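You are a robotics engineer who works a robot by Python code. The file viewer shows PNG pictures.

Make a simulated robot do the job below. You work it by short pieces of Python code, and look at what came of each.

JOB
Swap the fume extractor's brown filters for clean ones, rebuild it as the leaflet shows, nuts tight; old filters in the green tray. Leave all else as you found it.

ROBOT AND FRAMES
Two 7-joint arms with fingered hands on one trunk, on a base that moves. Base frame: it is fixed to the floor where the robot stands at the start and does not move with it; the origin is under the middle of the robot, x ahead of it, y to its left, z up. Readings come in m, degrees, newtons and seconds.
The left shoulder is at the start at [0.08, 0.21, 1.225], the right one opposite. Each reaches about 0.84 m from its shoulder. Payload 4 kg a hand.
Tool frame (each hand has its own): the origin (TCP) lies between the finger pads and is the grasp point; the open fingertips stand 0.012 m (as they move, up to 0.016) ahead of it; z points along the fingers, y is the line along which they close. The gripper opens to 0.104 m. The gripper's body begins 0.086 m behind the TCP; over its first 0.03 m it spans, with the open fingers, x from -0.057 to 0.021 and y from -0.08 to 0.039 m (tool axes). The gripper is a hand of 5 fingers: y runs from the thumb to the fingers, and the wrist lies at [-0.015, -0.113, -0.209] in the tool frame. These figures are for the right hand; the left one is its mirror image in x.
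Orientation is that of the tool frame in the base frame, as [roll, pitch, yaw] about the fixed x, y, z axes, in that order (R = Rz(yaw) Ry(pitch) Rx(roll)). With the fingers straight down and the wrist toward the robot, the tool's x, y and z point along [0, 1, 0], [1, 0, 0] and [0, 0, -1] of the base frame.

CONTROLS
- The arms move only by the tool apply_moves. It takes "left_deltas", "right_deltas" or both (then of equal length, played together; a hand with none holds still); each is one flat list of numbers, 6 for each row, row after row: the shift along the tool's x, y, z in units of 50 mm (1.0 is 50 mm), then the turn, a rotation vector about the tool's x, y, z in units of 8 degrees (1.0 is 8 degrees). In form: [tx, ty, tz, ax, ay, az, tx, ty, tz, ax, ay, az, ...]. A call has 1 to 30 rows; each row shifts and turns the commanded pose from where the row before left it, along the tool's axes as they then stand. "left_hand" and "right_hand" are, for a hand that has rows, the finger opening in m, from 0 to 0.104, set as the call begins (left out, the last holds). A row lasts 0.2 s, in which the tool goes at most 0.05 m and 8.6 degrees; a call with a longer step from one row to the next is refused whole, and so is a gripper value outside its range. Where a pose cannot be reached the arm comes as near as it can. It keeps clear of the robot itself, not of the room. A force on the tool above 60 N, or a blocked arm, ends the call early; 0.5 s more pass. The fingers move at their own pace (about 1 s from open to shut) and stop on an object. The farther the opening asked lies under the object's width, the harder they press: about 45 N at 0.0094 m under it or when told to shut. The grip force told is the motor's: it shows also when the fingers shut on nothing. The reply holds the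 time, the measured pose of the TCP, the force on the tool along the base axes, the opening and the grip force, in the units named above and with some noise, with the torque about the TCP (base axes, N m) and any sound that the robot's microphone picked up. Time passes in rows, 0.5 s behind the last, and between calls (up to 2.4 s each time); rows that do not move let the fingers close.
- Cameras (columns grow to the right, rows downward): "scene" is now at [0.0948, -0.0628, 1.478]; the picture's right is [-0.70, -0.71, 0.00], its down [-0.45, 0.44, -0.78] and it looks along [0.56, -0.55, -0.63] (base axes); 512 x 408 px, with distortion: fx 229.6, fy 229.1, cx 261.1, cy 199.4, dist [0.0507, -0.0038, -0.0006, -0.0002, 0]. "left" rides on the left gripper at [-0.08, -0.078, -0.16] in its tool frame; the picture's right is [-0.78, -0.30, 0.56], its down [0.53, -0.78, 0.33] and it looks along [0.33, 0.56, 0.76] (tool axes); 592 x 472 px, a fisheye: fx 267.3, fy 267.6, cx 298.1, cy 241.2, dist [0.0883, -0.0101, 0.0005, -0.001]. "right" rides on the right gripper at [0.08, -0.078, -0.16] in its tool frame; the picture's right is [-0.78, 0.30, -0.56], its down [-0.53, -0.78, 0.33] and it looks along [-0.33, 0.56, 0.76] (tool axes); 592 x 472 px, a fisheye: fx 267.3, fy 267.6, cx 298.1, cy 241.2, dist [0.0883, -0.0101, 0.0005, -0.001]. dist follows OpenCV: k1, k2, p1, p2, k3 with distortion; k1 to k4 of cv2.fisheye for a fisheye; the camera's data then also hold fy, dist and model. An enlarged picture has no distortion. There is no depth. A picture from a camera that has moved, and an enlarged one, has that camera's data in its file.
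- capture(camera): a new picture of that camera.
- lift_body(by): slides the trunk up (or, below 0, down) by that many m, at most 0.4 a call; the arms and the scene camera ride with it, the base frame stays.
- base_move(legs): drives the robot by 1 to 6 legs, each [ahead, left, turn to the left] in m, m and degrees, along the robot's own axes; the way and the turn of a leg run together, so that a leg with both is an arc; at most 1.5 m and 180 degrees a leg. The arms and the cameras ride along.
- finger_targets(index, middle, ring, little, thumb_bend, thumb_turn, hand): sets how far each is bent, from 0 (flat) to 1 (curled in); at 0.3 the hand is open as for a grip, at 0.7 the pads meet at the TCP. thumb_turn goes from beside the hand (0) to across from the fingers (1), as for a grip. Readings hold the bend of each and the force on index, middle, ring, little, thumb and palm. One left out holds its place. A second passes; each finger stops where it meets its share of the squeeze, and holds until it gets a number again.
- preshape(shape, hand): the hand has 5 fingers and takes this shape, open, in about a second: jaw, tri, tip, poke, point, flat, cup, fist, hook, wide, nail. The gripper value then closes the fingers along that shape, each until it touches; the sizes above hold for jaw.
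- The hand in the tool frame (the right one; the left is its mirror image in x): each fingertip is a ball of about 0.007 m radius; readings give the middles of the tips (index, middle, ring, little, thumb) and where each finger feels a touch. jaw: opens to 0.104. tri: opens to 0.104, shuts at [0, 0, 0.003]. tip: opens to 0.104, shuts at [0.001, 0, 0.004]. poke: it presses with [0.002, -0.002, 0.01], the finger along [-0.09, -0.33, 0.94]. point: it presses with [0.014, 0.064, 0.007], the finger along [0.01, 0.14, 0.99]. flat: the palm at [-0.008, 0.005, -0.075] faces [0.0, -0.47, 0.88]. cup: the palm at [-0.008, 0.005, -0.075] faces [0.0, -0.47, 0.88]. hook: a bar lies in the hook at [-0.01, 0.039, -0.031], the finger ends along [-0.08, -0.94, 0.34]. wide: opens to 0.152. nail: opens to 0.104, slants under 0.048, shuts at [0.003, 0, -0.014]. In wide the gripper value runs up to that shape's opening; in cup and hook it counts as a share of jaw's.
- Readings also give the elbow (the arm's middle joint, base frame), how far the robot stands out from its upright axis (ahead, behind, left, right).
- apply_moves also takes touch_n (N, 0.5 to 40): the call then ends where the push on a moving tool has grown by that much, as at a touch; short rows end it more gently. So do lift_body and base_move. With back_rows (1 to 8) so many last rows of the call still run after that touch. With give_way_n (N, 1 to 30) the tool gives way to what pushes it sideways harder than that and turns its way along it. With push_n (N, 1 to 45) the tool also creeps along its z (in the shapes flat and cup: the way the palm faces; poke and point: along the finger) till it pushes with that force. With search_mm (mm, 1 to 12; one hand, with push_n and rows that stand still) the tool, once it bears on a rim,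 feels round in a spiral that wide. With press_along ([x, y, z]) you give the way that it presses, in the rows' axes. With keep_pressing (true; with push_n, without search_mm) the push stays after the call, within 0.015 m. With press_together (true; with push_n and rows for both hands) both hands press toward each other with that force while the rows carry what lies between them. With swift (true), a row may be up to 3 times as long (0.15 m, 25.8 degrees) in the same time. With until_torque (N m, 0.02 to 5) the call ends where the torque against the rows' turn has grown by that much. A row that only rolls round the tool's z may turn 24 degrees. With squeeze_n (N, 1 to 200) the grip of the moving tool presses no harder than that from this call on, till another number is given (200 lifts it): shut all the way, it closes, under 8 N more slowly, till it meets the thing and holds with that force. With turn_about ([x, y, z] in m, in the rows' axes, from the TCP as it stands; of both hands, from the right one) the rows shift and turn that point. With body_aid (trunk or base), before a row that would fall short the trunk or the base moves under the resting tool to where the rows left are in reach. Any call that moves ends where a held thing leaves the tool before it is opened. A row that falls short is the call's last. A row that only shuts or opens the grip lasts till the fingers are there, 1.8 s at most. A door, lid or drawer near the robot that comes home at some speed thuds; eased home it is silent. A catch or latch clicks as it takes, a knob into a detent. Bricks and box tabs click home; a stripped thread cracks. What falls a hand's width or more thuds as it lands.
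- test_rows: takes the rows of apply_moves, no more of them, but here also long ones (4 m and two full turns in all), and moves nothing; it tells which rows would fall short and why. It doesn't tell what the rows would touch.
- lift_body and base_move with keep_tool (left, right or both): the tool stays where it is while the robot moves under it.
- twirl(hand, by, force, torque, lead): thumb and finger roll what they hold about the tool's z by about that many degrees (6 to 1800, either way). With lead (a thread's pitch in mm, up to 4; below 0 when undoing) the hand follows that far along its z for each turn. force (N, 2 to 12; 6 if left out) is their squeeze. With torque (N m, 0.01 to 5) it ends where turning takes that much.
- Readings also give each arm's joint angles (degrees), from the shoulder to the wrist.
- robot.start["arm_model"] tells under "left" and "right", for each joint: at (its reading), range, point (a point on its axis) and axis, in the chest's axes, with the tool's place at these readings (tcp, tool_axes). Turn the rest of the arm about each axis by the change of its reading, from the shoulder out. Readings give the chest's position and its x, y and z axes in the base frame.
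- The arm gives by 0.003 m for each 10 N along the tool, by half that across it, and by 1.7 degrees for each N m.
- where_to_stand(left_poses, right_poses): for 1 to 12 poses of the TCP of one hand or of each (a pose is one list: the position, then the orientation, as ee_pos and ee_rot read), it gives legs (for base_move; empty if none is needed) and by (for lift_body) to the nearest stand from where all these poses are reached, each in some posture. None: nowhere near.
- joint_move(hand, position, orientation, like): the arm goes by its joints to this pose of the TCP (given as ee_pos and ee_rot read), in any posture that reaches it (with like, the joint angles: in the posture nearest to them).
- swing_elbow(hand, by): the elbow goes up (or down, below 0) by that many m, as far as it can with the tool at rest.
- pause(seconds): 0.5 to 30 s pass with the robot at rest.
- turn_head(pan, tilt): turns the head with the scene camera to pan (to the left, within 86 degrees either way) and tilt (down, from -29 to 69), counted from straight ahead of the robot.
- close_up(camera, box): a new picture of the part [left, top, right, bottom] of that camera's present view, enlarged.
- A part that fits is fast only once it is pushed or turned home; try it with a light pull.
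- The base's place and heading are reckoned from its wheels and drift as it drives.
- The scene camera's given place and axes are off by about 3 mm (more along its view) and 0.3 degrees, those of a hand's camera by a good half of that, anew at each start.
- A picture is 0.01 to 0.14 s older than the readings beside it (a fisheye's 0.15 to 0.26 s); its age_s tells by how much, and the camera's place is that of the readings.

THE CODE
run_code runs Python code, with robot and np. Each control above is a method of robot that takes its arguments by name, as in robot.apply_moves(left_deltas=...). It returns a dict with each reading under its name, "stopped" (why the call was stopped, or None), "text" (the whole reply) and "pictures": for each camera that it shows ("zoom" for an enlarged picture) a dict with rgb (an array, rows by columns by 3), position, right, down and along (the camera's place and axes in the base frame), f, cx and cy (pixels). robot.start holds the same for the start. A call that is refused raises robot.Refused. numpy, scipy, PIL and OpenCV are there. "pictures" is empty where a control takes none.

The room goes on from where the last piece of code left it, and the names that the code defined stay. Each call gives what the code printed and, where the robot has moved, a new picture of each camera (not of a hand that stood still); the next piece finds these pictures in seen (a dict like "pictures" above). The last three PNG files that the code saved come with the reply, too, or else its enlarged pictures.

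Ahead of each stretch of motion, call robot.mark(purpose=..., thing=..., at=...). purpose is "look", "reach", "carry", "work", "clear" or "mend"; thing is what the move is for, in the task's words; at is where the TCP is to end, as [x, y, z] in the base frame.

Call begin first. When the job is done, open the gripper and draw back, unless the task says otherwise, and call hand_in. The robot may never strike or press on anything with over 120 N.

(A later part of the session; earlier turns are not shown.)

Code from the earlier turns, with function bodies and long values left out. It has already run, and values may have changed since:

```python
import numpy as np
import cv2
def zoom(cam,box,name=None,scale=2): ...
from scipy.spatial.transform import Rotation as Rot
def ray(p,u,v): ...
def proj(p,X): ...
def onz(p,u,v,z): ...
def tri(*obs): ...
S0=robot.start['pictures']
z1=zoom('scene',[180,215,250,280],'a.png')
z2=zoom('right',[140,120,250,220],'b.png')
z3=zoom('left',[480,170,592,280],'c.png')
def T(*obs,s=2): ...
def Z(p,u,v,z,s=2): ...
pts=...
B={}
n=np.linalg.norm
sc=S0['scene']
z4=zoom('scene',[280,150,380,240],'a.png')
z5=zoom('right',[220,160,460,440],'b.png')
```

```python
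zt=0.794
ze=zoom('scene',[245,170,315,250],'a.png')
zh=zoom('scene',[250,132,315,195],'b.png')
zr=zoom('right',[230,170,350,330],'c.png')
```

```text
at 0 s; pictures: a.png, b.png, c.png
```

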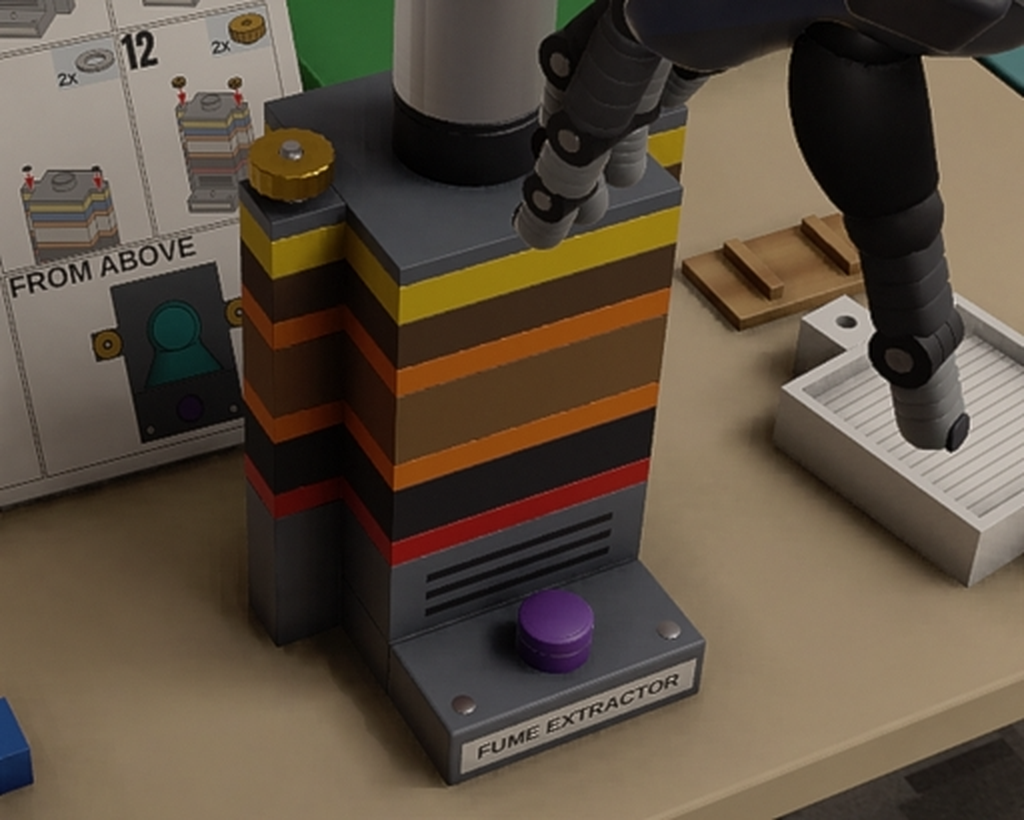

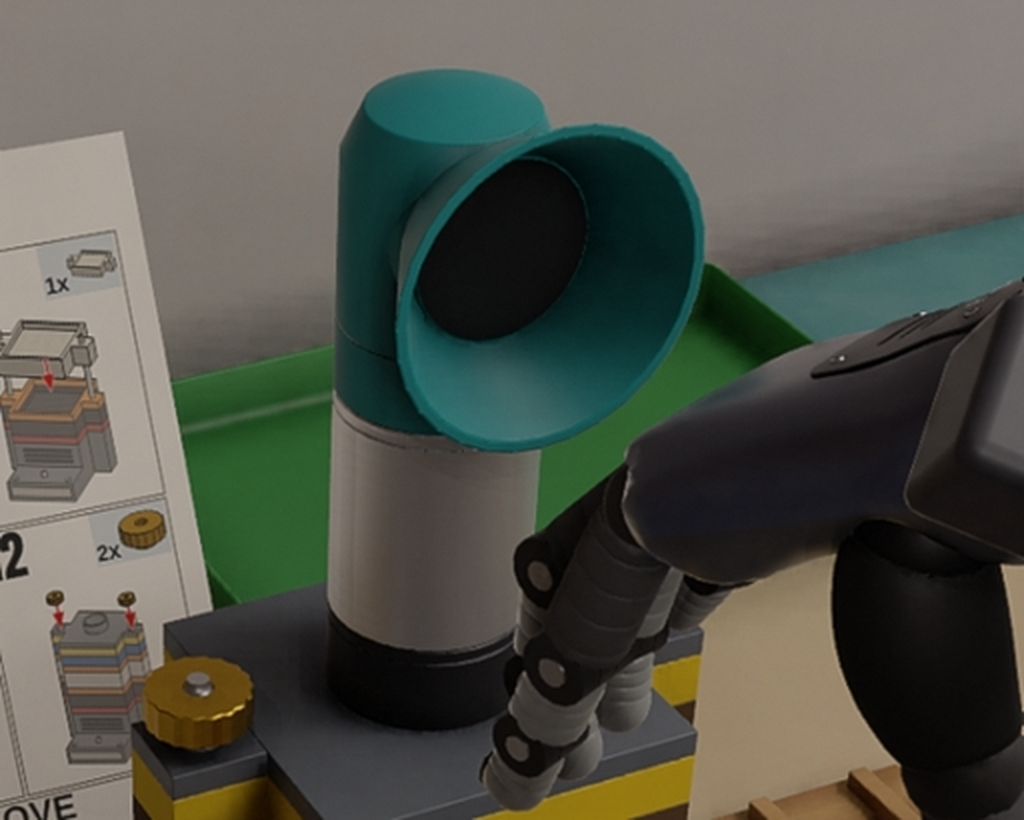

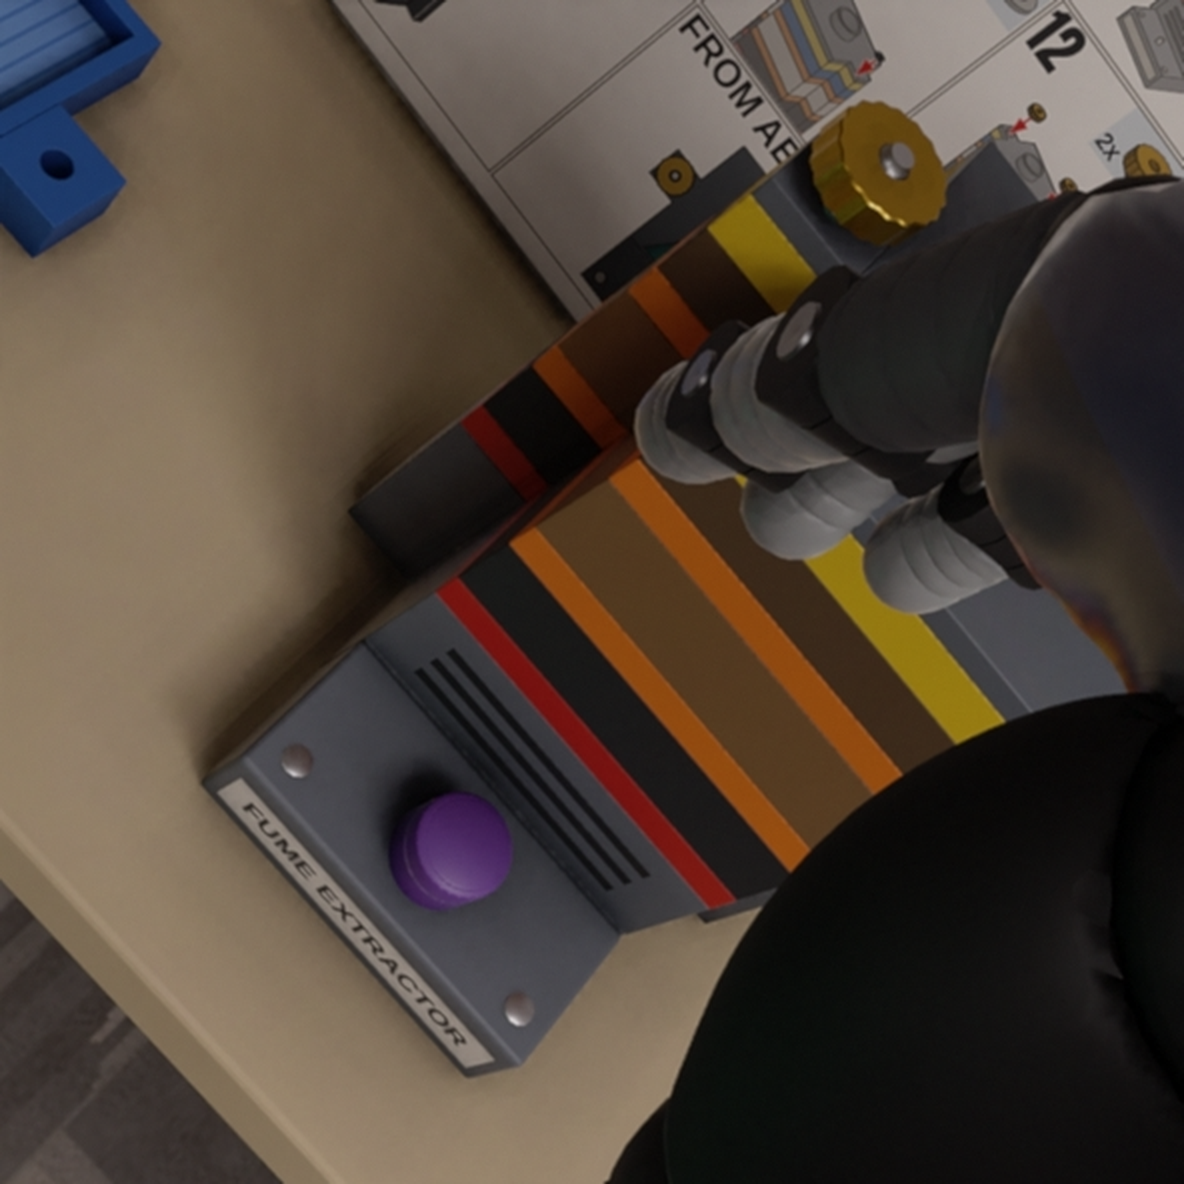

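```python
pts={'rodL':[(ze,292,148),(zr,902,158)],
'baseFLb':[(ze,451,785),(zr,203,783)],
'baseFRb':[(ze,701,692),(zr,470,1076)],
'baseFRt':[(ze,705,643),(zr,522,1064)],
'redFLb':[(ze,391,566),(zr,437,594)],
'redFLt':[(ze,392,544),(zr,459,576)],
'redFRb':[(ze,647,479),(zr,710,909)],
'or1FLb':[(ze,393,491),(zr,511,543)],
'or1FLt':[(ze,394,466),(zr,534,527)],
'or2FLb':[(ze,396,398),(zr,610,476)],
'earLb':[(ze,279,645),(zr,350,511)],
'earyt':[(ze,273,243),(zr,751,195)],
'earyb':[(ze,273,279),(zr,709,229)],
'earo2t':[(ze,274,324),(zr,657,266)],
'earo2b':[(ze,274,348),(zr,629,288)],
'earo1t':[(ze,275,418),(zr,556,346)],
'earo1b':[(ze,276,442),(zr,532,365)],
}
E={}
for k,o in pts.items():
    E[k],e=T(*o); print(k,E[k],e)
d=E['baseFRb']-E['baseFLb']; print(np.degrees(np.arctan2(d[1],d[0]))+90,n(d))
print('wood',[Z(z4,u,v,zt+0.006) for u,v in [(215,414),(266,462)]])
print('white',[Z(z4,u,v,zt) for u,v in [(470,703),(296,575),(578,700)]])
print(T((z4,586,622),(z5,538,797)),T((z4,636,558),(z5,607,815)))
print('tray',[Z(zh,u,v,zt+0.025) for u,v in [(710,263),(172,380),(810,342),(232,602)]])
print('table FR',Z(z5,668,1076,zt),Z(z5,748,828,zt),Z(z5,0,365,zt))
```

```text
rodL [ 0.5713 -0.5193  1.0173] [0.0006, 0.0006]
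baseFLb [ 0.4672 -0.4997  0.7882] [0.0004, 0.0004]
baseFRb [ 0.4327 -0.606   0.7839] [0.0001, 0.0001]
baseFRt [ 0.4348 -0.6079  0.8084] [0.0006, 0.0006]
redFLb [ 0.5163 -0.5164  0.8562] [0.0005, 0.0005]
redFLt [ 0.5163 -0.5159  0.8685] [0.0001, 0.0001]
redFRb [ 0.4813 -0.6236  0.8534] [0.0007, 0.0007]
or1FLb [ 0.5165 -0.5161  0.8947] [0.0001, 0.0001]
or1FLt [ 0.5153 -0.5151  0.9082] [0.0002, 0.0002]
or2FLb [ 0.5163 -0.5157  0.94  ] [0.0004, 0.0004]
earLb [ 0.5632 -0.5025  0.7887] [0.0001, 0.0001]
earyt [ 0.5625 -0.5014  0.9907] [0.0005, 0.0005]
earyb [ 0.5632 -0.5019  0.9741] [0.0003, 0.0003]
earo2t [ 0.5619 -0.5008  0.9554] [0.0004, 0.0004]
earo2b [ 0.5618 -0.5007  0.9442] [0.0001, 0.0001]
earo1t [ 0.562  -0.5009  0.9106] [0.0, 0.0]
earo1b [ 0.5616 -0.5008  0.8992] [0.0, 0.0]
-17.955857967169365 0.11182179957970992
wood [array([ 0.5985, -0.8001,  0.8   ]), array([ 0.5548, -0.787 ,  0.8   ])]
white [array([ 0.387 , -0.7201,  0.794 ]), array([ 0.495 , -0.7338,  0.794 ]), array([ 0.3535, -0.7568,  0.794 ])]
(array([ 0.3698, -0.7874,  0.8123]), [0.002, 0.002]) (array([ 0.3788, -0.849 ,  0.8079]), [0.0018, 0.0018])
tray [array([ 0.853 , -1.1266,  0.819 ]), array([ 0.9507, -0.8681,  0.819 ]), array([ 0.7731, -1.0981,  0.819 ]), array([ 0.8052, -0.7622,  0.819 ])]
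table FR [ 0.2618 -0.9464  0.794 ] [ 0.4163 -1.0033  0.794 ] [ 0.4469 -0.399   0.794 ]
at 0 s; pictures: none, as the robot has not moved
```

```python
from scipy.optimize import least_squares
AM=robot.start['arm_model']
def fk(hand,q):
    m=AM[hand]; R=np.eye(3); t=np.zeros(3); pts=[]
    for i in range(7):
        ax=np.array(m['axis'][i]); ax=ax/n(ax); p=np.array(m['point'][i])
        pts.append(R@p+t)
        Ri=Rot.from_rotvec(ax*np.radians(q[i]-m['at'][i])).as_matrix()
        t=R@(p-Ri@p)+t; R=R@Ri
    return R@np.array(m['tcp'])+t, R@np.array(m['tool_axes']).T, pts
def down(yaw):  # yaw: heading of tool y in base frame
    return Rot.from_euler('xyz',[180,0,90+yaw],degrees=True).as_matrix()
def ik(hand,p,R,q0=None,tries=4):
    m=AM[hand]; lo,hi=np.array(m['range']).T; best=None
    rng=np.random.default_rng(0)
    for k in range(tries):
        q=np.array(q0 if q0 is not None else m['at'],float)
        if k: q=q+rng.normal(0,30,7)
        q=np.clip(q,lo+3.1,hi-3.1)
        def f(q):
            P,RR,_=fk(hand,q)
            return np.r_[(P-p)*100,Rot.from_matrix(RR@R.T).as_rotvec()*20]
        s=least_squares(f,q,bounds=(lo+3,hi-3),max_nfev=60)
        if best is None or s.cost<best.cost: best=s
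        if s.cost<1e-3: break
    return best.x,best.cost
# hood
C0=np.array([0.549,-0.5865]); A0=np.array([np.cos(np.radians(-19.5)),np.sin(np.radians(-19.5))]); L0=np.array([-A0[1],A0[0]])
def atxy(p,u,v,xy,s=2):
    o,d=ray(p,(u+.5)/s-.5,(v+.5)/s-.5); t=((xy-o[:2])@d[:2])/(d[:2]@d[:2]); X=o+t*d
    return X, np.cross(d[:2]/n(d[:2]),xy-o[:2])
for nm,u,v in [('top',455,107),('topL',363,107),('tubeL',331,520),('tubeR',538,500),('seamL',333,395),('adL',328,610),('adbL',327,675)]:
    print(nm,atxy(zh,u,v,C0))
zb=zoom('right',[370,150,480,250],'a.png')
zl=zoom('scene',[0,120,110,260],'b.png')
print(robot.start['text'][:0])
```

```text
top (array([ 0.5489, -0.5866,  1.1661]), array(0.0002))
topL (array([ 0.5654, -0.5713,  1.1657]), array(-0.0224))
tubeL (array([ 0.5692, -0.5675,  1.047 ]), array(-0.0278))
tubeR (array([ 0.5275, -0.6037,  1.0559]), array(0.0275))
seamL (array([ 0.5694, -0.5673,  1.0853]), array(-0.028))
adL (array([ 0.5694, -0.5673,  1.0178]), array(-0.028))
adbL (array([ 0.5693, -0.5674,  0.996 ]), array(-0.0278))
at 0 s; pictures: a.png, b.png
```

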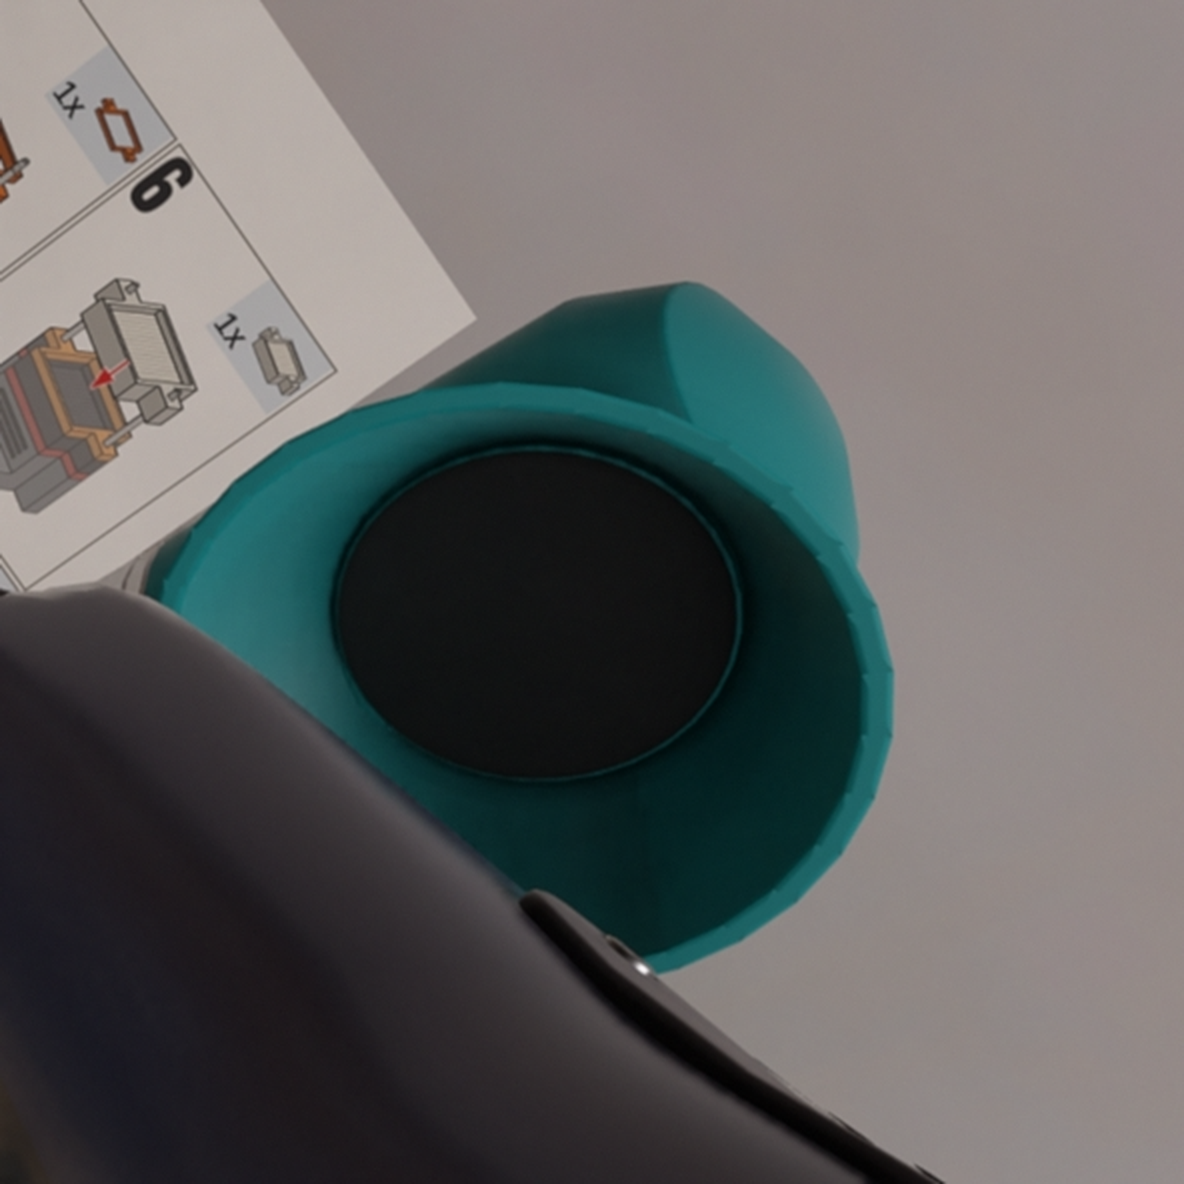

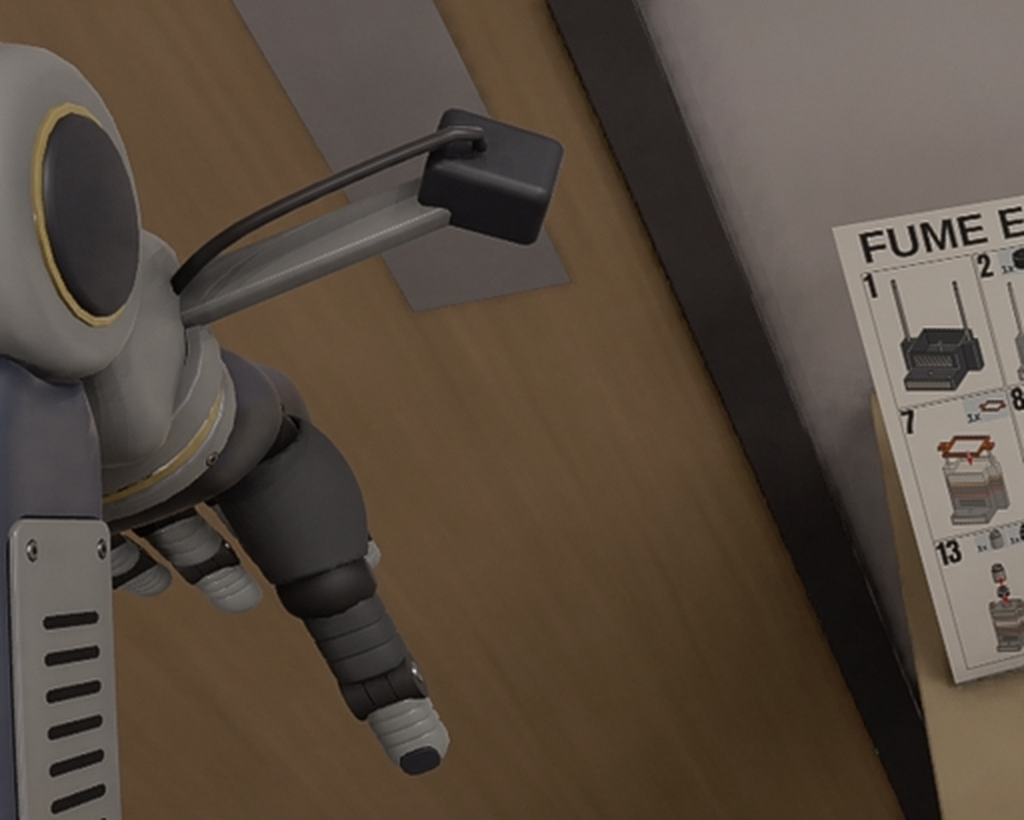

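```python
rim=[(597,124),(660,143),(695,190),(706,250),(690,320),(640,390),(570,438),(505,451),(440,430),(400,370),(398,310),(420,240),(470,178),(530,138)]
def res(x):
    D,zc,r,th=x; a=np.array([np.cos(th),np.sin(th),0]); c=np.r_[C0,zc]-D*a; out=[]
    for u,v in rim:
        o,d=ray(zh,u/2-.25,v/2-.25); X=o+d*((c-o)@a)/(d@a); out.append(n(X-c)-r)
    return out
s=least_squares(res,[0.07,1.13,0.045,-0.34]); print(s.x,np.degrees(s.x[3]),np.abs(s.fun).max())
def pose(r,h): return np.array(r[h+'_ee_pos'],float),Rot.from_euler('xyz',r[h+'_ee_rot'],degrees=True).as_matrix()
P,R=pose(robot.start,'right')
for nm,o in dict(dip=[(ze,542,201),(zr,697,375)],pip=[(ze,567,141),(zr,796,331)],ip=[(z4,405,500),(z5,272,718)]).items():
    X,e=T(*o); print(nm,R.T@(X-P),e)
for lift in (0.0,0.1,0.2):
  for d in (0.42,0.5):
    out=[]
    for nm,(da,dl,z,yaw) in dict(nut=(0,-.069,1.01,30),nutup=(0,-.069,1.07,30),st=(0,0,.935,0),stup=(0,0,1.06,0),hood=(0,0,1.16,0),hoodup=(0,0,1.2,0),wh=(-.033,-.229,.81,-20),wh90=(-.033,-.229,.81,70),wood=(.1,-.22,.81,0),tray=(.34,-.256,.83,0)).items():
        q,c=ik('right',np.array([d+da,dl,z-1.225-lift]),down(yaw),tries=3)
        out.append(f"{nm}:{'ok' if c<1e-2 else round(c,2)}")
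    print(lift,d,' '.join(out))
```

```text
[ 0.0537  1.1413  0.042  -0.3574] -20.479283071673315 0.0004771027301985406
dip [ 0.0145  0.0565 -0.0047] [0.0002, 0.0002]
pip [ 0.0163  0.0484 -0.0286] [0.0002, 0.0002]
ip [ 0.0122 -0.0525 -0.015 ] [0.0017, 0.0017]
0.0 0.42 nut:ok nutup:ok st:ok stup:ok hood:ok hoodup:ok wh:ok wh90:ok wood:ok tray:2.15
0.0 0.5 nut:ok nutup:ok st:ok stup:ok hood:ok hoodup:ok wh:ok wh90:ok wood:ok tray:20.79
0.1 0.42 nut:ok nutup:ok st:ok stup:ok hood:ok hoodup:ok wh:ok wh90:ok wood:ok tray:6.51
0.1 0.5 nut:ok nutup:ok st:ok stup:ok hood:ok hoodup:ok wh:ok wh90:ok wood:ok tray:48.61
0.2 0.42 nut:ok nutup:ok st:ok stup:ok hood:ok hoodup:ok wh:ok wh90:ok wood:ok tray:35.97
0.2 0.5 nut:ok nutup:ok st:ok stup:ok hood:ok hoodup:ok wh:0.21 wh90:1.83 wood:ok tray:107.05
at 0 s; pictures: none, as the robot has not moved
```

```python
from scipy.spatial.transform import Slerp
ST={'r':robot.start}
def upd(r):
    ST['r']=r; return r
def cur(h): return pose(ST['r'],h)
def yaw_of(R): return np.degrees(np.arctan2(R[1,1],R[0,1]))
def path(P0,R0,wps,v=0.04,w=7.0,blend=0.03,nrows=None,ease=True):
    """wps: list of (p,R); returns list of poses, corners rounded, eased"""
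    Ps=[np.array(P0,float)]+[np.array(p,float) for p,_ in wps]; Rs=[R0]+[R for _,R in wps]
    seg=[max(n(Ps[i+1]-Ps[i])/v,np.degrees(Rot.from_matrix(Rs[i].T@Rs[i+1]).magnitude())/w,1e-6) for i in range(len(wps))]
    s=np.r_[0,np.cumsum(seg)]; sl=Slerp(s,Rot.from_matrix(np.array(Rs)))
    Pa=np.array(Ps)
    def lin(t): return np.array([np.interp(t,s,Pa[:,k]) for k in range(3)])
    def pos(t):
        for i in range(1,len(Ps)-1):
            b0=min(0.5,blend/max(n(Ps[i]-Ps[i-1]),1e-9))*seg[i-1]; b1=min(0.5,blend/max(n(Ps[i+1]-Ps[i]),1e-9))*seg[i]
            if s[i]-b0<t<s[i]+b1:
                u=(t-s[i]+b0)/(b0+b1); return (1-u)**2*lin(s[i]-b0)+2*u*(1-u)*Ps[i]+u*u*lin(s[i]+b1)
        return lin(t)
    N=nrows or max(1,int(np.ceil(s[-1]+(1.3 if ease and s[-1]>1 else 0))))
    while True:
        wt=np.ones(N)
        if ease and N>=3:
            wt[0]=0.55; wt[-1]=0.35; wt[-2]=min(wt[-2],0.75)
        ts=np.minimum(np.cumsum(wt)/wt.sum()*s[-1],s[-1])
        out=[(pos(t),sl(t).as_matrix()) for t in ts]
        rw=np.array(rows(P0,R0,out)).reshape(-1,6)
        if n(rw[:,:3],axis=1).max()<0.99 and n(rw[:,3:],axis=1).max()<1.06: return out
        N+=1
def rows(P,R,poses):
    o=[]
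    for p,Rn in poses:
        o+=list(R.T@(p-P)/0.05)+list(np.degrees(Rot.from_matrix(R.T@Rn).as_rotvec())/8); P,R=p,Rn
    return [float(x) for x in o]
def brief(r,hs=('left','right')):
    print('t',r.get('time_s'),'stopped:',r.get('stopped'))
    for h in hs:
        P,R=pose(r,h)
        print(' ',h,'pos',P,('W',toW(P)) if 'toW' in globals() else '','rot',r[h+'_ee_rot'],'F',r[h+'_contact_force'],'T',r[h+'_ft_torque'],'w',r[h+'_gripper_width'],'g',r[h+'_grasp_force'],'ff',r[h+'_finger forces'],'q',r[h+'_joint angles'])
    known=('left_','right_','time_s','trunk travel','robot x','stands out','chest ','head pan')
    ex=[l for l in r['text'].split('\n') if l and not l.startswith(known)]
    if ex: print('  note:',' | '.join(ex))
def mk(h,wps,**k):
    P,R=cur(h); return rows(P,R,path(P,R,wps,**k))
def go(h,wps,grip=None,v=0.04,w=7.0,blend=0.03,nrows=None,ease=True,still=0,quiet=False,**kw):
    d=mk(h,wps,v=v,w=w,blend=blend,nrows=nrows,ease=ease)+[0.]*6*still
    a={h+'_deltas':d}
    if grip is not None: a[h+'_hand']=grip
    r=upd(robot.apply_moves(**a,**kw))
    if not quiet or r['stopped']: brief(r,(h,))
    return r
hd=-18.5
A0=np.array([np.cos(np.radians(hd)),np.sin(np.radians(hd))]); L0=np.array([-A0[1],A0[0]])
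goal=C0-0.43*A0+0.02*L0; print(goal)
tg=[(np.array([0.34,0.24,1.11]),down(-20))]
print(robot.test_rows(left_deltas=mk('left',tg))['text'])
robot.mark(purpose='reach',thing='left nut of the fume extractor',at=[0.34,0.24,1.11])
go('left',tg)
r=upd(robot.lift_body(by=0.07)); brief(r); print(r['text'])
```

```text
[ 0.1476 -0.4311]
every row is in reach
left fingertips at the last pose, as now bent (base frame): [[0.391, 0.216, 1.107], [0.398, 0.232, 1.106], [0.404, 0.247, 1.11], [0.407, 0.262, 1.129], [0.283, 0.262, 1.107]]
t 3.5 stopped: None
  left pos [0.3375 0.2398 1.1126]  rot [179.8, 0.0, 70.0] F [0.5, 0.5, 0.5] T [0.02, 0.04, -0.01] w 0.1039 g 0.2 ff [0.0, 0.1, 0.0, 0.1, 0.0, 0.0] q [-41.0, 102.6, 64.4, 133.7, -81.2, -113.7, -107.2]
  note: left joints allow a turn about the tool's z of: [0.0, -180.0]
t 4.9 stopped: None
  left pos [0.3376 0.2407 1.1795]  rot [179.9, 0.0, 69.8] F [-0.9, -0.2, -0.4] T [0.0, -0.01, 0.04] w 0.1039 g 0.1 ff [0.0, 0.0, 0.1, 0.1, 0.1, 0.0] q [-41.1, 102.6, 64.7, 133.6, -81.0, -113.5, -107.2]
  right pos [ 0.3505 -0.4663  1.1811]  rot [-179.9, -0.1, 89.9] F [0.5, 0.5, -0.3] T [0.0, -0.01, -0.01] w 0.1036 g 0.1 ff [0.0, 0.1, 0.0, 0.0, 0.0, 0.0] q [82.5, 58.0, -27.0, 106.8, 65.0, -115.2, -9.4]
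time_s: 4.9
left_ee_pos: [0.3376, 0.2407, 1.1795]
left_ee_rot: [179.9, 0.0, 69.8]
left_contact_force: [-0.9, -0.2, -0.4]
left_ft_torque: [0.0, -0.01, 0.04]
left_gripper_width: 0.1039
left_grasp_force: 0.1
left_shape: jaw
left_bend: [0.3, 0.3, 0.3, 0.3, 0.3, 0.97]
left_finger forces: [0.0, 0.0, 0.1, 0.1, 0.1, 0.0]
left_fingertips: [[-0.0059, 0.0577, 0.0037], [0.0108, 0.0595, 0.004], [0.0282, 0.0599, 0.0003], [0.0431, 0.057, -0.0189], [0.0005, -0.0588, 0.0017]]
left_joint angles: [-41.1, 102.6, 64.7, 133.6, -81.0, -113.5, -107.2]
left_elbow: [0.2915, 0.004, 1.3549]
right_ee_pos: [0.3505, -0.4663, 1.1811]
right_ee_rot: [-179.9, -0.1, 89.9]
right_contact_force: [0.5, 0.5, -0.3]
right_ft_torque: [0.0, -0.01, -0.01]
right_gripper_width: 0.1036
right_grasp_force: 0.1
right_shape: jaw
right_bend: [0.3, 0.3, 0.3, 0.3, 0.3, 0.97]
right_finger forces: [0.0, 0.1, 0.0, 0.0, 0.0, 0.0]
right_fingertips: [[0.0061, 0.0577, 0.0033], [-0.011, 0.058, 0.0044], [-0.0281, 0.059, 0.0002], [-0.0429, 0.0564, -0.0193], [0.0002, -0.0595, 0.0017]]
right_joint angles: [82.5, 58.0, -27.0, 106.8, 65.0, -115.2, -9.4]
right_elbow: [0.1024, -0.4546, 1.1222]
trunk travel left (down, up): [-0.67, 0.17]
robot x, y, heading: [0.0028, 0.0006, -0.4]
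stands out: [0.427, 0.27, 0.336, 0.529]
chest position: [0.0017, -0.0023, 1.2947]
chest axes: [[1.0, 0.0, -0.0018], [0.0, 1.0, 0.0013], [0.0018, -0.0013, 1.0]]
head pan, tilt: [-44.6, 38.5]
at 5 s; pictures: scene, right, left
```

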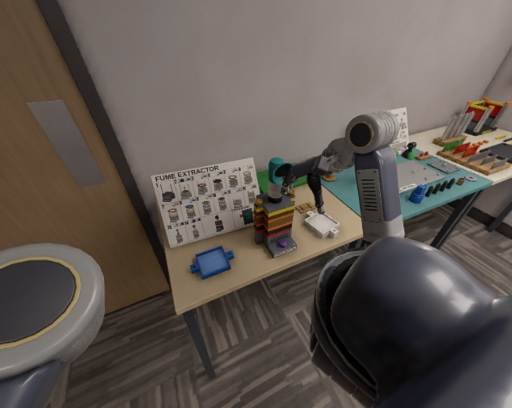

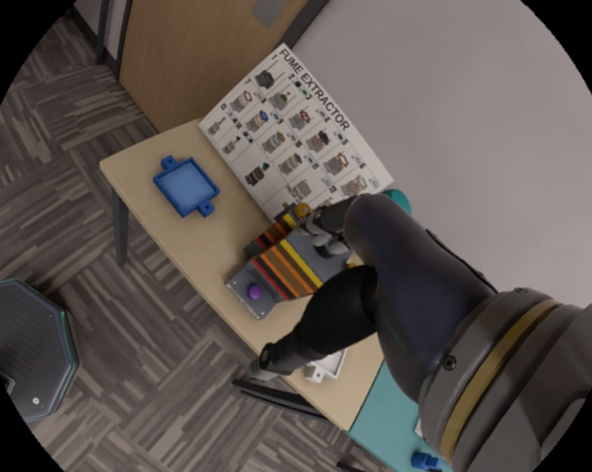

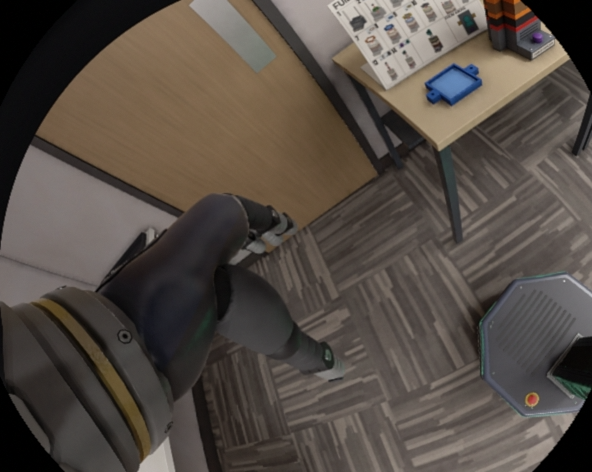

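```python
def sh_elb_wr(hand):
    m=AM[hand]; return np.array(m['point'][1]),np.array(m['point'][3]),np.array(m['point'][5])
def ik_sweep(hand,p,R,psis=range(-30,181,15),show=True):
    """psi: elbow angle round shoulder-wrist line; 0 down, 90 outward, 180 up"""
    m=AM[hand]; lo,hi=np.array(m['range']).T; S,E0,W0=sh_elb_wr(hand)
    wt=np.array(m['tool_axes'])@(W0-np.array(m['tcp'])); Wp=p+R@wt
    u=Wp-S; D=n(u)
    if D>0.6: 
        if show: print('too far',D)
        return []
    u/=D; dn=np.array([0,0,-1.]); dn=dn-u*(dn@u); dn/=n(dn); out=np.cross(u,dn)*(1 if hand=='left' else -1)
    h=np.sqrt(0.3006**2-D*D/4); res=[]; q=np.array([60,60,-30,100,60,-100,0.])
    for ps in psis:
        Ep=S+u*D/2+h*(np.cos(np.radians(ps))*dn+np.sin(np.radians(ps))*out)
        def f(q):
            P,RR,pt=fk(hand,q); return np.r_[(P-p)*100,Rot.from_matrix(RR@R.T).as_rotvec()*20,(pt[3]-Ep)*30]
        s=least_squares(f,q); q=s.x
        mg=np.minimum(q-lo,hi-q); res.append((ps,q.copy(),mg.min(),Ep))
        if show: print(ps,np.round(q),'margin',round(mg.min()),'j',mg.argmin()+1,'elbow',np.round(Ep,2),round(s.cost,3))
    return res
zs=1.295
print('L nut'); ik_sweep('left',np.array([0.43,0.049,1.007-zs]),down(-20));
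print('L ready'); ik_sweep('left',np.array([0.34,0.24,1.18-zs]),down(-20));
print('R stack'); ik_sweep('right',np.array([0.43,-0.02,0.96-zs]),down(0));
print('L hood'); ik_sweep('left',np.array([0.43,-0.02,1.16-zs]),down(-90));
```

```text
L nut
-30 [-78.  31.  67. 116. -20. -90. -22.] margin 25 j 6 elbow [ 0.09  0.06 -0.26] 0.0
-15 [-61.  21.  44. 116. -11. -93. -10.] margin 22 j 6 elbow [ 0.11  0.12 -0.29] 0.0
0 [-24.  16.  -0. 116.  -2. -95.   3.] margin 20 j 6 elbow [ 0.14  0.19 -0.29] 0.0
15 [ 14.  21. -44. 116.   7. -94.  15.] margin 21 j 6 elbow [ 0.17  0.25 -0.29] 0.0
30 [ 30.  32. -67. 116.  16. -92.  28.] margin 23 j 6 elbow [ 0.2   0.3  -0.26] 0.0
45 [ 36.  44. -80. 116.  24. -88.  40.] margin 27 j 6 elbow [ 0.23  0.35 -0.22] 0.0
60 [ 38.  56. -89. 116.  30. -82.  51.] margin 31 j 4 elbow [ 0.26  0.38 -0.17] 0.0
75 [ 38.  69. -96. 116.  36. -75.  62.] margin 31 j 4 elbow [ 0.29  0.4  -0.11] 0.0
90 [  35.   82. -104.  116.   41.  -67.   72.] margin 31 j 4 elbow [ 0.31  0.4  -0.04] 0.0
105 [  31.   94. -112.  116.   44.  -58.   83.] margin 30 j 2 elbow [0.32 0.38 0.03] 0.0
120 [  26.  105. -121.  116.   45.  -49.   94.] margin 19 j 2 elbow [0.33 0.35 0.09] 0.0
135 [  18.  115. -131.  116.   44.  -40.  107.] margin 9 j 2 elbow [0.33 0.31 0.14] 0.0
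150 [   7.  124. -145.  116.   39.  -32.  123.] margin 0 j 2 elbow [0.31 0.25 0.18] 0.0
165 [  -7.  130. -161.  116.   27.  -25.  145.] margin -14 j 3 elbow [0.29 0.19 0.21] 0.0
180 [ -24.  132. -180.  116.    6.  -21.  177.] margin -33 j 3 elbow [0.27 0.13 0.21] 0.0
L ready
-30 [  -6.   59.   31.  133.  -10. -156.  -49.] margin -41 j 6 elbow [ 0.32  0.18 -0.17] 0.0
-15 [  10.   53.   16.  133.   26. -154.  -16.] margin -39 j 6 elbow [ 0.3   0.24 -0.2 ] 0.0
0 [  27.   51.   -0.  133.   51. -146.    5.] margin -31 j 6 elbow [ 0.27  0.31 -0.2 ] 0.0
15 [  44.   53.  -17.  133.   65. -134.   16.] margin -19 j 6 elbow [ 0.24  0.37 -0.2 ] 0.0
30 [  59.   59.  -31.  133.   75. -121.   22.] margin -6 j 6 elbow [ 0.2   0.43 -0.17] 0.0
45 [  71.   67.  -43.  133.   82. -107.   25.] margin 8 j 6 elbow [ 0.15  0.47 -0.13] 0.0
60 [ 81.  77. -52. 133.  89. -94.  26.] margin 14 j 4 elbow [ 0.11  0.5  -0.08] 0.0
75 [ 89.  89. -59. 133.  95. -80.  26.] margin 14 j 4 elbow [ 0.07  0.51 -0.02] 0.0
90 [ 95. 101. -65. 133. 101. -66.  24.] margin 12 j 1 elbow [0.03 0.51 0.05] 0.0
105 [101. 113. -69. 133. 109. -53.  20.] margin 6 j 1 elbow [0.   0.48 0.11] 0.0
120 [106. 126. -72. 133. 121. -41.  12.] margin -2 j 2 elbow [-0.01  0.44  0.17] 0.0
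135 [112. 140. -75. 133. 139. -30.  -4.] margin -16 j 2 elbow [-0.01  0.39  0.22] 0.0
150 [118. 153. -75. 133. 170. -24. -31.] margin -29 j 2 elbow [-0.01  0.33  0.26] 0.0
165 [129. 166. -71. 133. 206. -26. -63.] margin -42 j 2 elbow [0.01 0.26 0.29] 0.0
180 [209. 176.   2. 133. 230. -35. -85.] margin -102 j 1 elbow [0.04 0.19 0.3 ] 0.0
R stack
-30 [-93.  29.  72. 108. -36. -78.   9.] margin 14 j 1 elbow [ 0.05 -0.07 -0.26] 0.0
-15 [-78.  18.  50. 108. -29. -84.  19.] margin 29 j 1 elbow [ 0.08 -0.12 -0.29] 0.0
0 [-37.  13.   1. 108. -21. -89.  30.] margin 26 j 6 elbow [ 0.12 -0.18 -0.3 ] 0.0
15 [  6.  18. -49. 108. -12. -93.  42.] margin 22 j 6 elbow [ 0.16 -0.23 -0.29] 0.0
30 [ 21.  29. -72. 108.  -2. -94.  54.] margin 21 j 6 elbow [ 0.2  -0.28 -0.26] 0.0
45 [ 25.  41. -84. 108.   8. -94.  66.] margin 21 j 6 elbow [ 0.24 -0.31 -0.23] 0.0
60 [ 25.  53. -93. 108.  17. -91.  78.] margin 24 j 6 elbow [ 0.29 -0.33 -0.18] 0.0
75 [  24.   65. -101.  108.   26.  -87.   89.] margin 28 j 6 elbow [ 0.32 -0.34 -0.12] 0.0
90 [  20.   76. -109.  108.   33.  -81.  100.] margin 34 j 6 elbow [ 0.35 -0.33 -0.06] 0.0
105 [  15.   88. -117.  108.   40.  -73.  110.] margin 30 j 3 elbow [ 0.36 -0.31 -0.  ] 0.0
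120 [   9.   98. -126.  108.   45.  -65.  119.] margin 21 j 3 elbow [ 0.37 -0.27  0.05] 0.0
135 [   1.  107. -137.  108.   50.  -56.  129.] margin 10 j 3 elbow [ 0.36 -0.23  0.1 ] 0.0
150 [  -9.  114. -150.  108.   52.  -47.  138.] margin -3 j 3 elbow [ 0.34 -0.17  0.14] 0.0
165 [ -22.  119. -164.  108.   53.  -37.  149.] margin -17 j 3 elbow [ 0.31 -0.12  0.16] 0.0
180 [ -36.  121. -180.  108.   50.  -27.  163.] margin -33 j 3 elbow [ 0.28 -0.06  0.17] 0.0
L hood
-30 [ -42.   62.   34.   91.    7. -133.  -64.] margin -18 j 6 elbow [ 0.26  0.03 -0.16] 0.0
-15 [ -30.   57.   18.   91.   27. -130.  -51.] margin -15 j 6 elbow [ 0.28  0.08 -0.18] 0.0
0 [ -18.   55.   -0.   91.   44. -124.  -40.] margin -9 j 6 elbow [ 0.3   0.14 -0.19] 0.0
15 [  -5.   57.  -18.   91.   58. -116.  -32.] margin -1 j 6 elbow [ 0.32  0.2  -0.18] 0.0
30 [   6.   62.  -34.   91.   71. -106.  -27.] margin 9 j 6 elbow [ 0.33  0.25 -0.16] 0.0
45 [ 15.  69. -48.  91.  82. -96. -25.] margin 19 j 6 elbow [ 0.34  0.3  -0.12] 0.0
60 [ 21.  77. -61.  91.  92. -85. -24.] margin 30 j 6 elbow [ 0.34  0.33 -0.07] 0.0
75 [ 26.  87. -72.  91. 103. -75. -25.] margin 37 j 2 elbow [ 0.34  0.36 -0.02] 0.0
90 [ 28.  98. -82.  91. 115. -65. -29.] margin 26 j 2 elbow [0.33 0.37 0.04] 0.0
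105 [ 28. 108. -93.  91. 129. -56. -36.] margin 16 j 2 elbow [0.32 0.37 0.09] 0.0
120 [  27.  119. -104.   91.  145.  -48.  -46.] margin 5 j 2 elbow [0.3  0.35 0.15] 0.0
135 [  22.  129. -117.   91.  165.  -44.  -59.] margin -5 j 2 elbow [0.28 0.31 0.19] 0.0
150 [  14.  137. -134.   91.  187.  -43.  -74.] margin -23 j 5 elbow [0.26 0.27 0.23] 0.0
165 [   0.  144. -155.   91.  208.  -46.  -89.] margin -44 j 5 elbow [0.24 0.22 0.25] 0.0
180 [ -18.  146. -180.   91.  226.  -53. -100.] margin -62 j 5 elbow [0.22 0.17 0.26] 0.0
at 5 s; pictures: none, as the robot has not moved
```

```python
pt=np.array([0.40,0.17,1.09])
res_=ik_sweep('left',pt-np.array([0,0,zs]),down(-20),psis=[30,45,60])
like=[float(x) for x in res_[1][1]]
robot.mark(purpose='reach',thing='left nut of the fume extractor',at=list(pt))
r=upd(robot.joint_move(hand='left',position=list(pt),orientation=[180,0,70],like=like)); brief(r,('left',)); print(r['left_elbow'])
```

```text
30 [  48.   39.  -52.  129.   39. -107.   16.] margin 8 j 6 elbow [ 0.19  0.36 -0.24] 0.0
45 [ 58.  51. -66. 129.  48. -98.  26.] margin 17 j 6 elbow [ 0.18  0.42 -0.2 ] 0.0
60 [ 64.  64. -75. 129.  55. -87.  34.] margin 18 j 4 elbow [ 0.18  0.46 -0.14] 0.0
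t 10.8 stopped: None
  left pos [0.3986 0.1708 1.0901]  rot [-179.9, -0.1, 69.8] F [-0.6, -0.5, 0.0] T [0.0, -0.01, 0.0] w 0.1039 g 0.0 ff [0.0, 0.0, 0.0, 0.0, 0.1, 0.1] q [65.0, 64.6, -75.7, 130.1, 55.8, -86.4, 34.1]
[0.1783, 0.4639, 1.1627]
at 11 s; pictures: scene, left
```

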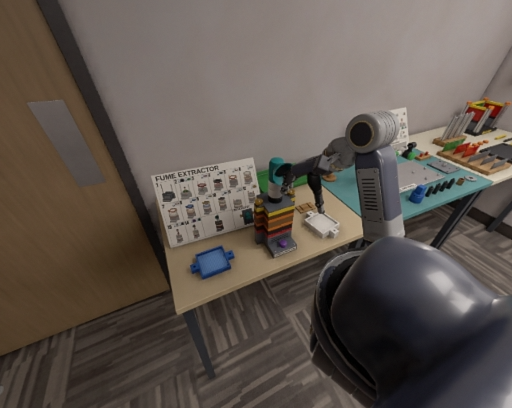

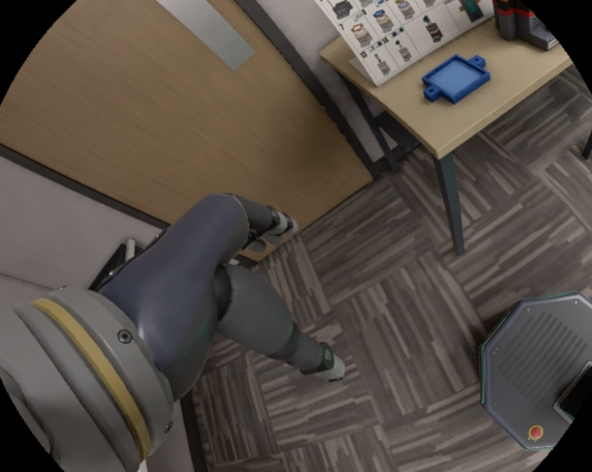

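```python
x,y,th=ST['r']['robot x, y, heading']
dth=np.radians(hd-th); c,s_=np.cos(np.radians(th)),np.sin(np.radians(th))
dl=np.array([[c,s_],[-s_,c]])@(goal-np.array([x,y]))
V=np.array([[np.sin(dth),-(1-np.cos(dth))],[1-np.cos(dth),np.sin(dth)]])/dth
leg=np.linalg.solve(V,dl); print(leg)
robot.mark(purpose='reach',thing='fume extractor',at=[float(goal[0]+0.40*A0[0]+0.17*L0[0]),float(goal[1]+0.40*A0[1]+0.17*L0[1]),1.09])
r=upd(robot.base_move(legs=[[float(leg[0]),float(leg[1]),float(hd-th)]])); brief(r); print(r['robot x, y, heading'])
r=upd(robot.turn_head(pan=-5,tilt=55)); print(r['head pan, tilt'])
```

```text
[ 0.2146 -0.4037]
t 14.1 stopped: None
  left pos [ 0.58   -0.4021  1.0904]  rot [-180.0, -0.1, 52.6] F [-0.1, 0.6, 0.2] T [0.01, 0.01, 0.0] w 0.1039 g 0.0 ff [0.0, 0.1, 0.0, 0.0, 0.1, 0.1] q [65.0, 64.5, -75.8, 130.0, 55.7, -86.3, 34.0]
  right pos [ 0.3458 -0.9951  1.1802]  rot [-179.7, -0.1, 72.8] F [1.2, -0.4, -0.2] T [0.02, 0.03, 0.01] w 0.1036 g 0.2 ff [0.0, 0.0, 0.0, 0.0, 0.1, 0.1] q [82.5, 58.1, -27.0, 106.7, 65.0, -115.2, -9.4]
[0.1495, -0.4417, -17.1]
[-5.0, 55.0]
at 16 s; pictures: scene, right, left
```

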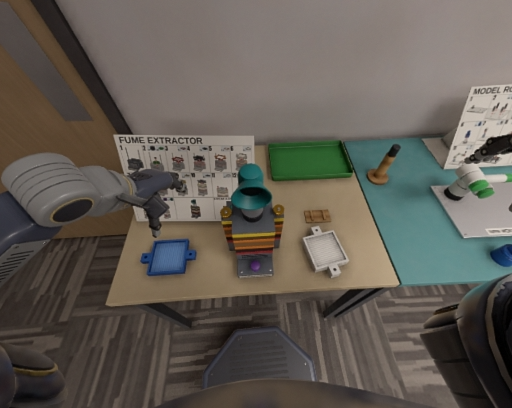

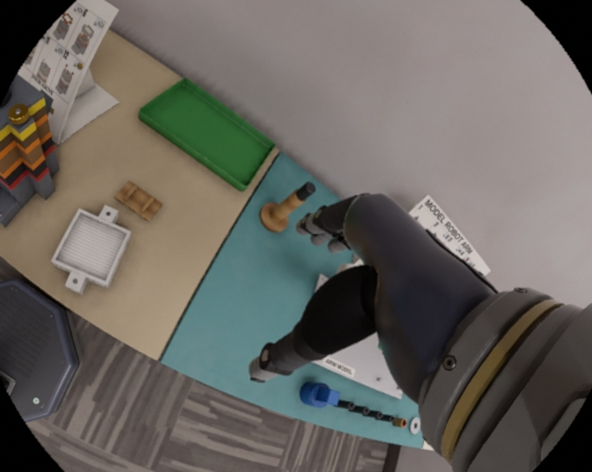

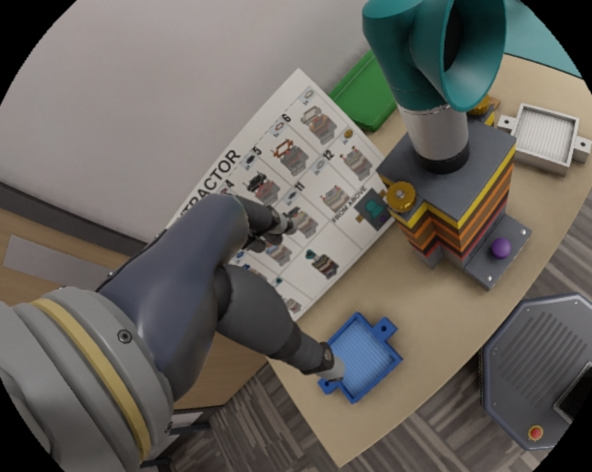

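```python
S1=dict(seen)
a1=zoom('scene',[212,185,296,252],'a.png')
a2=zoom('left',[365,130,475,240],'b.png')
a3=zoom('right',[0,85,70,160],'c.png')
```

```text
at 16 s; pictures: a.png, b.png, c.png
```

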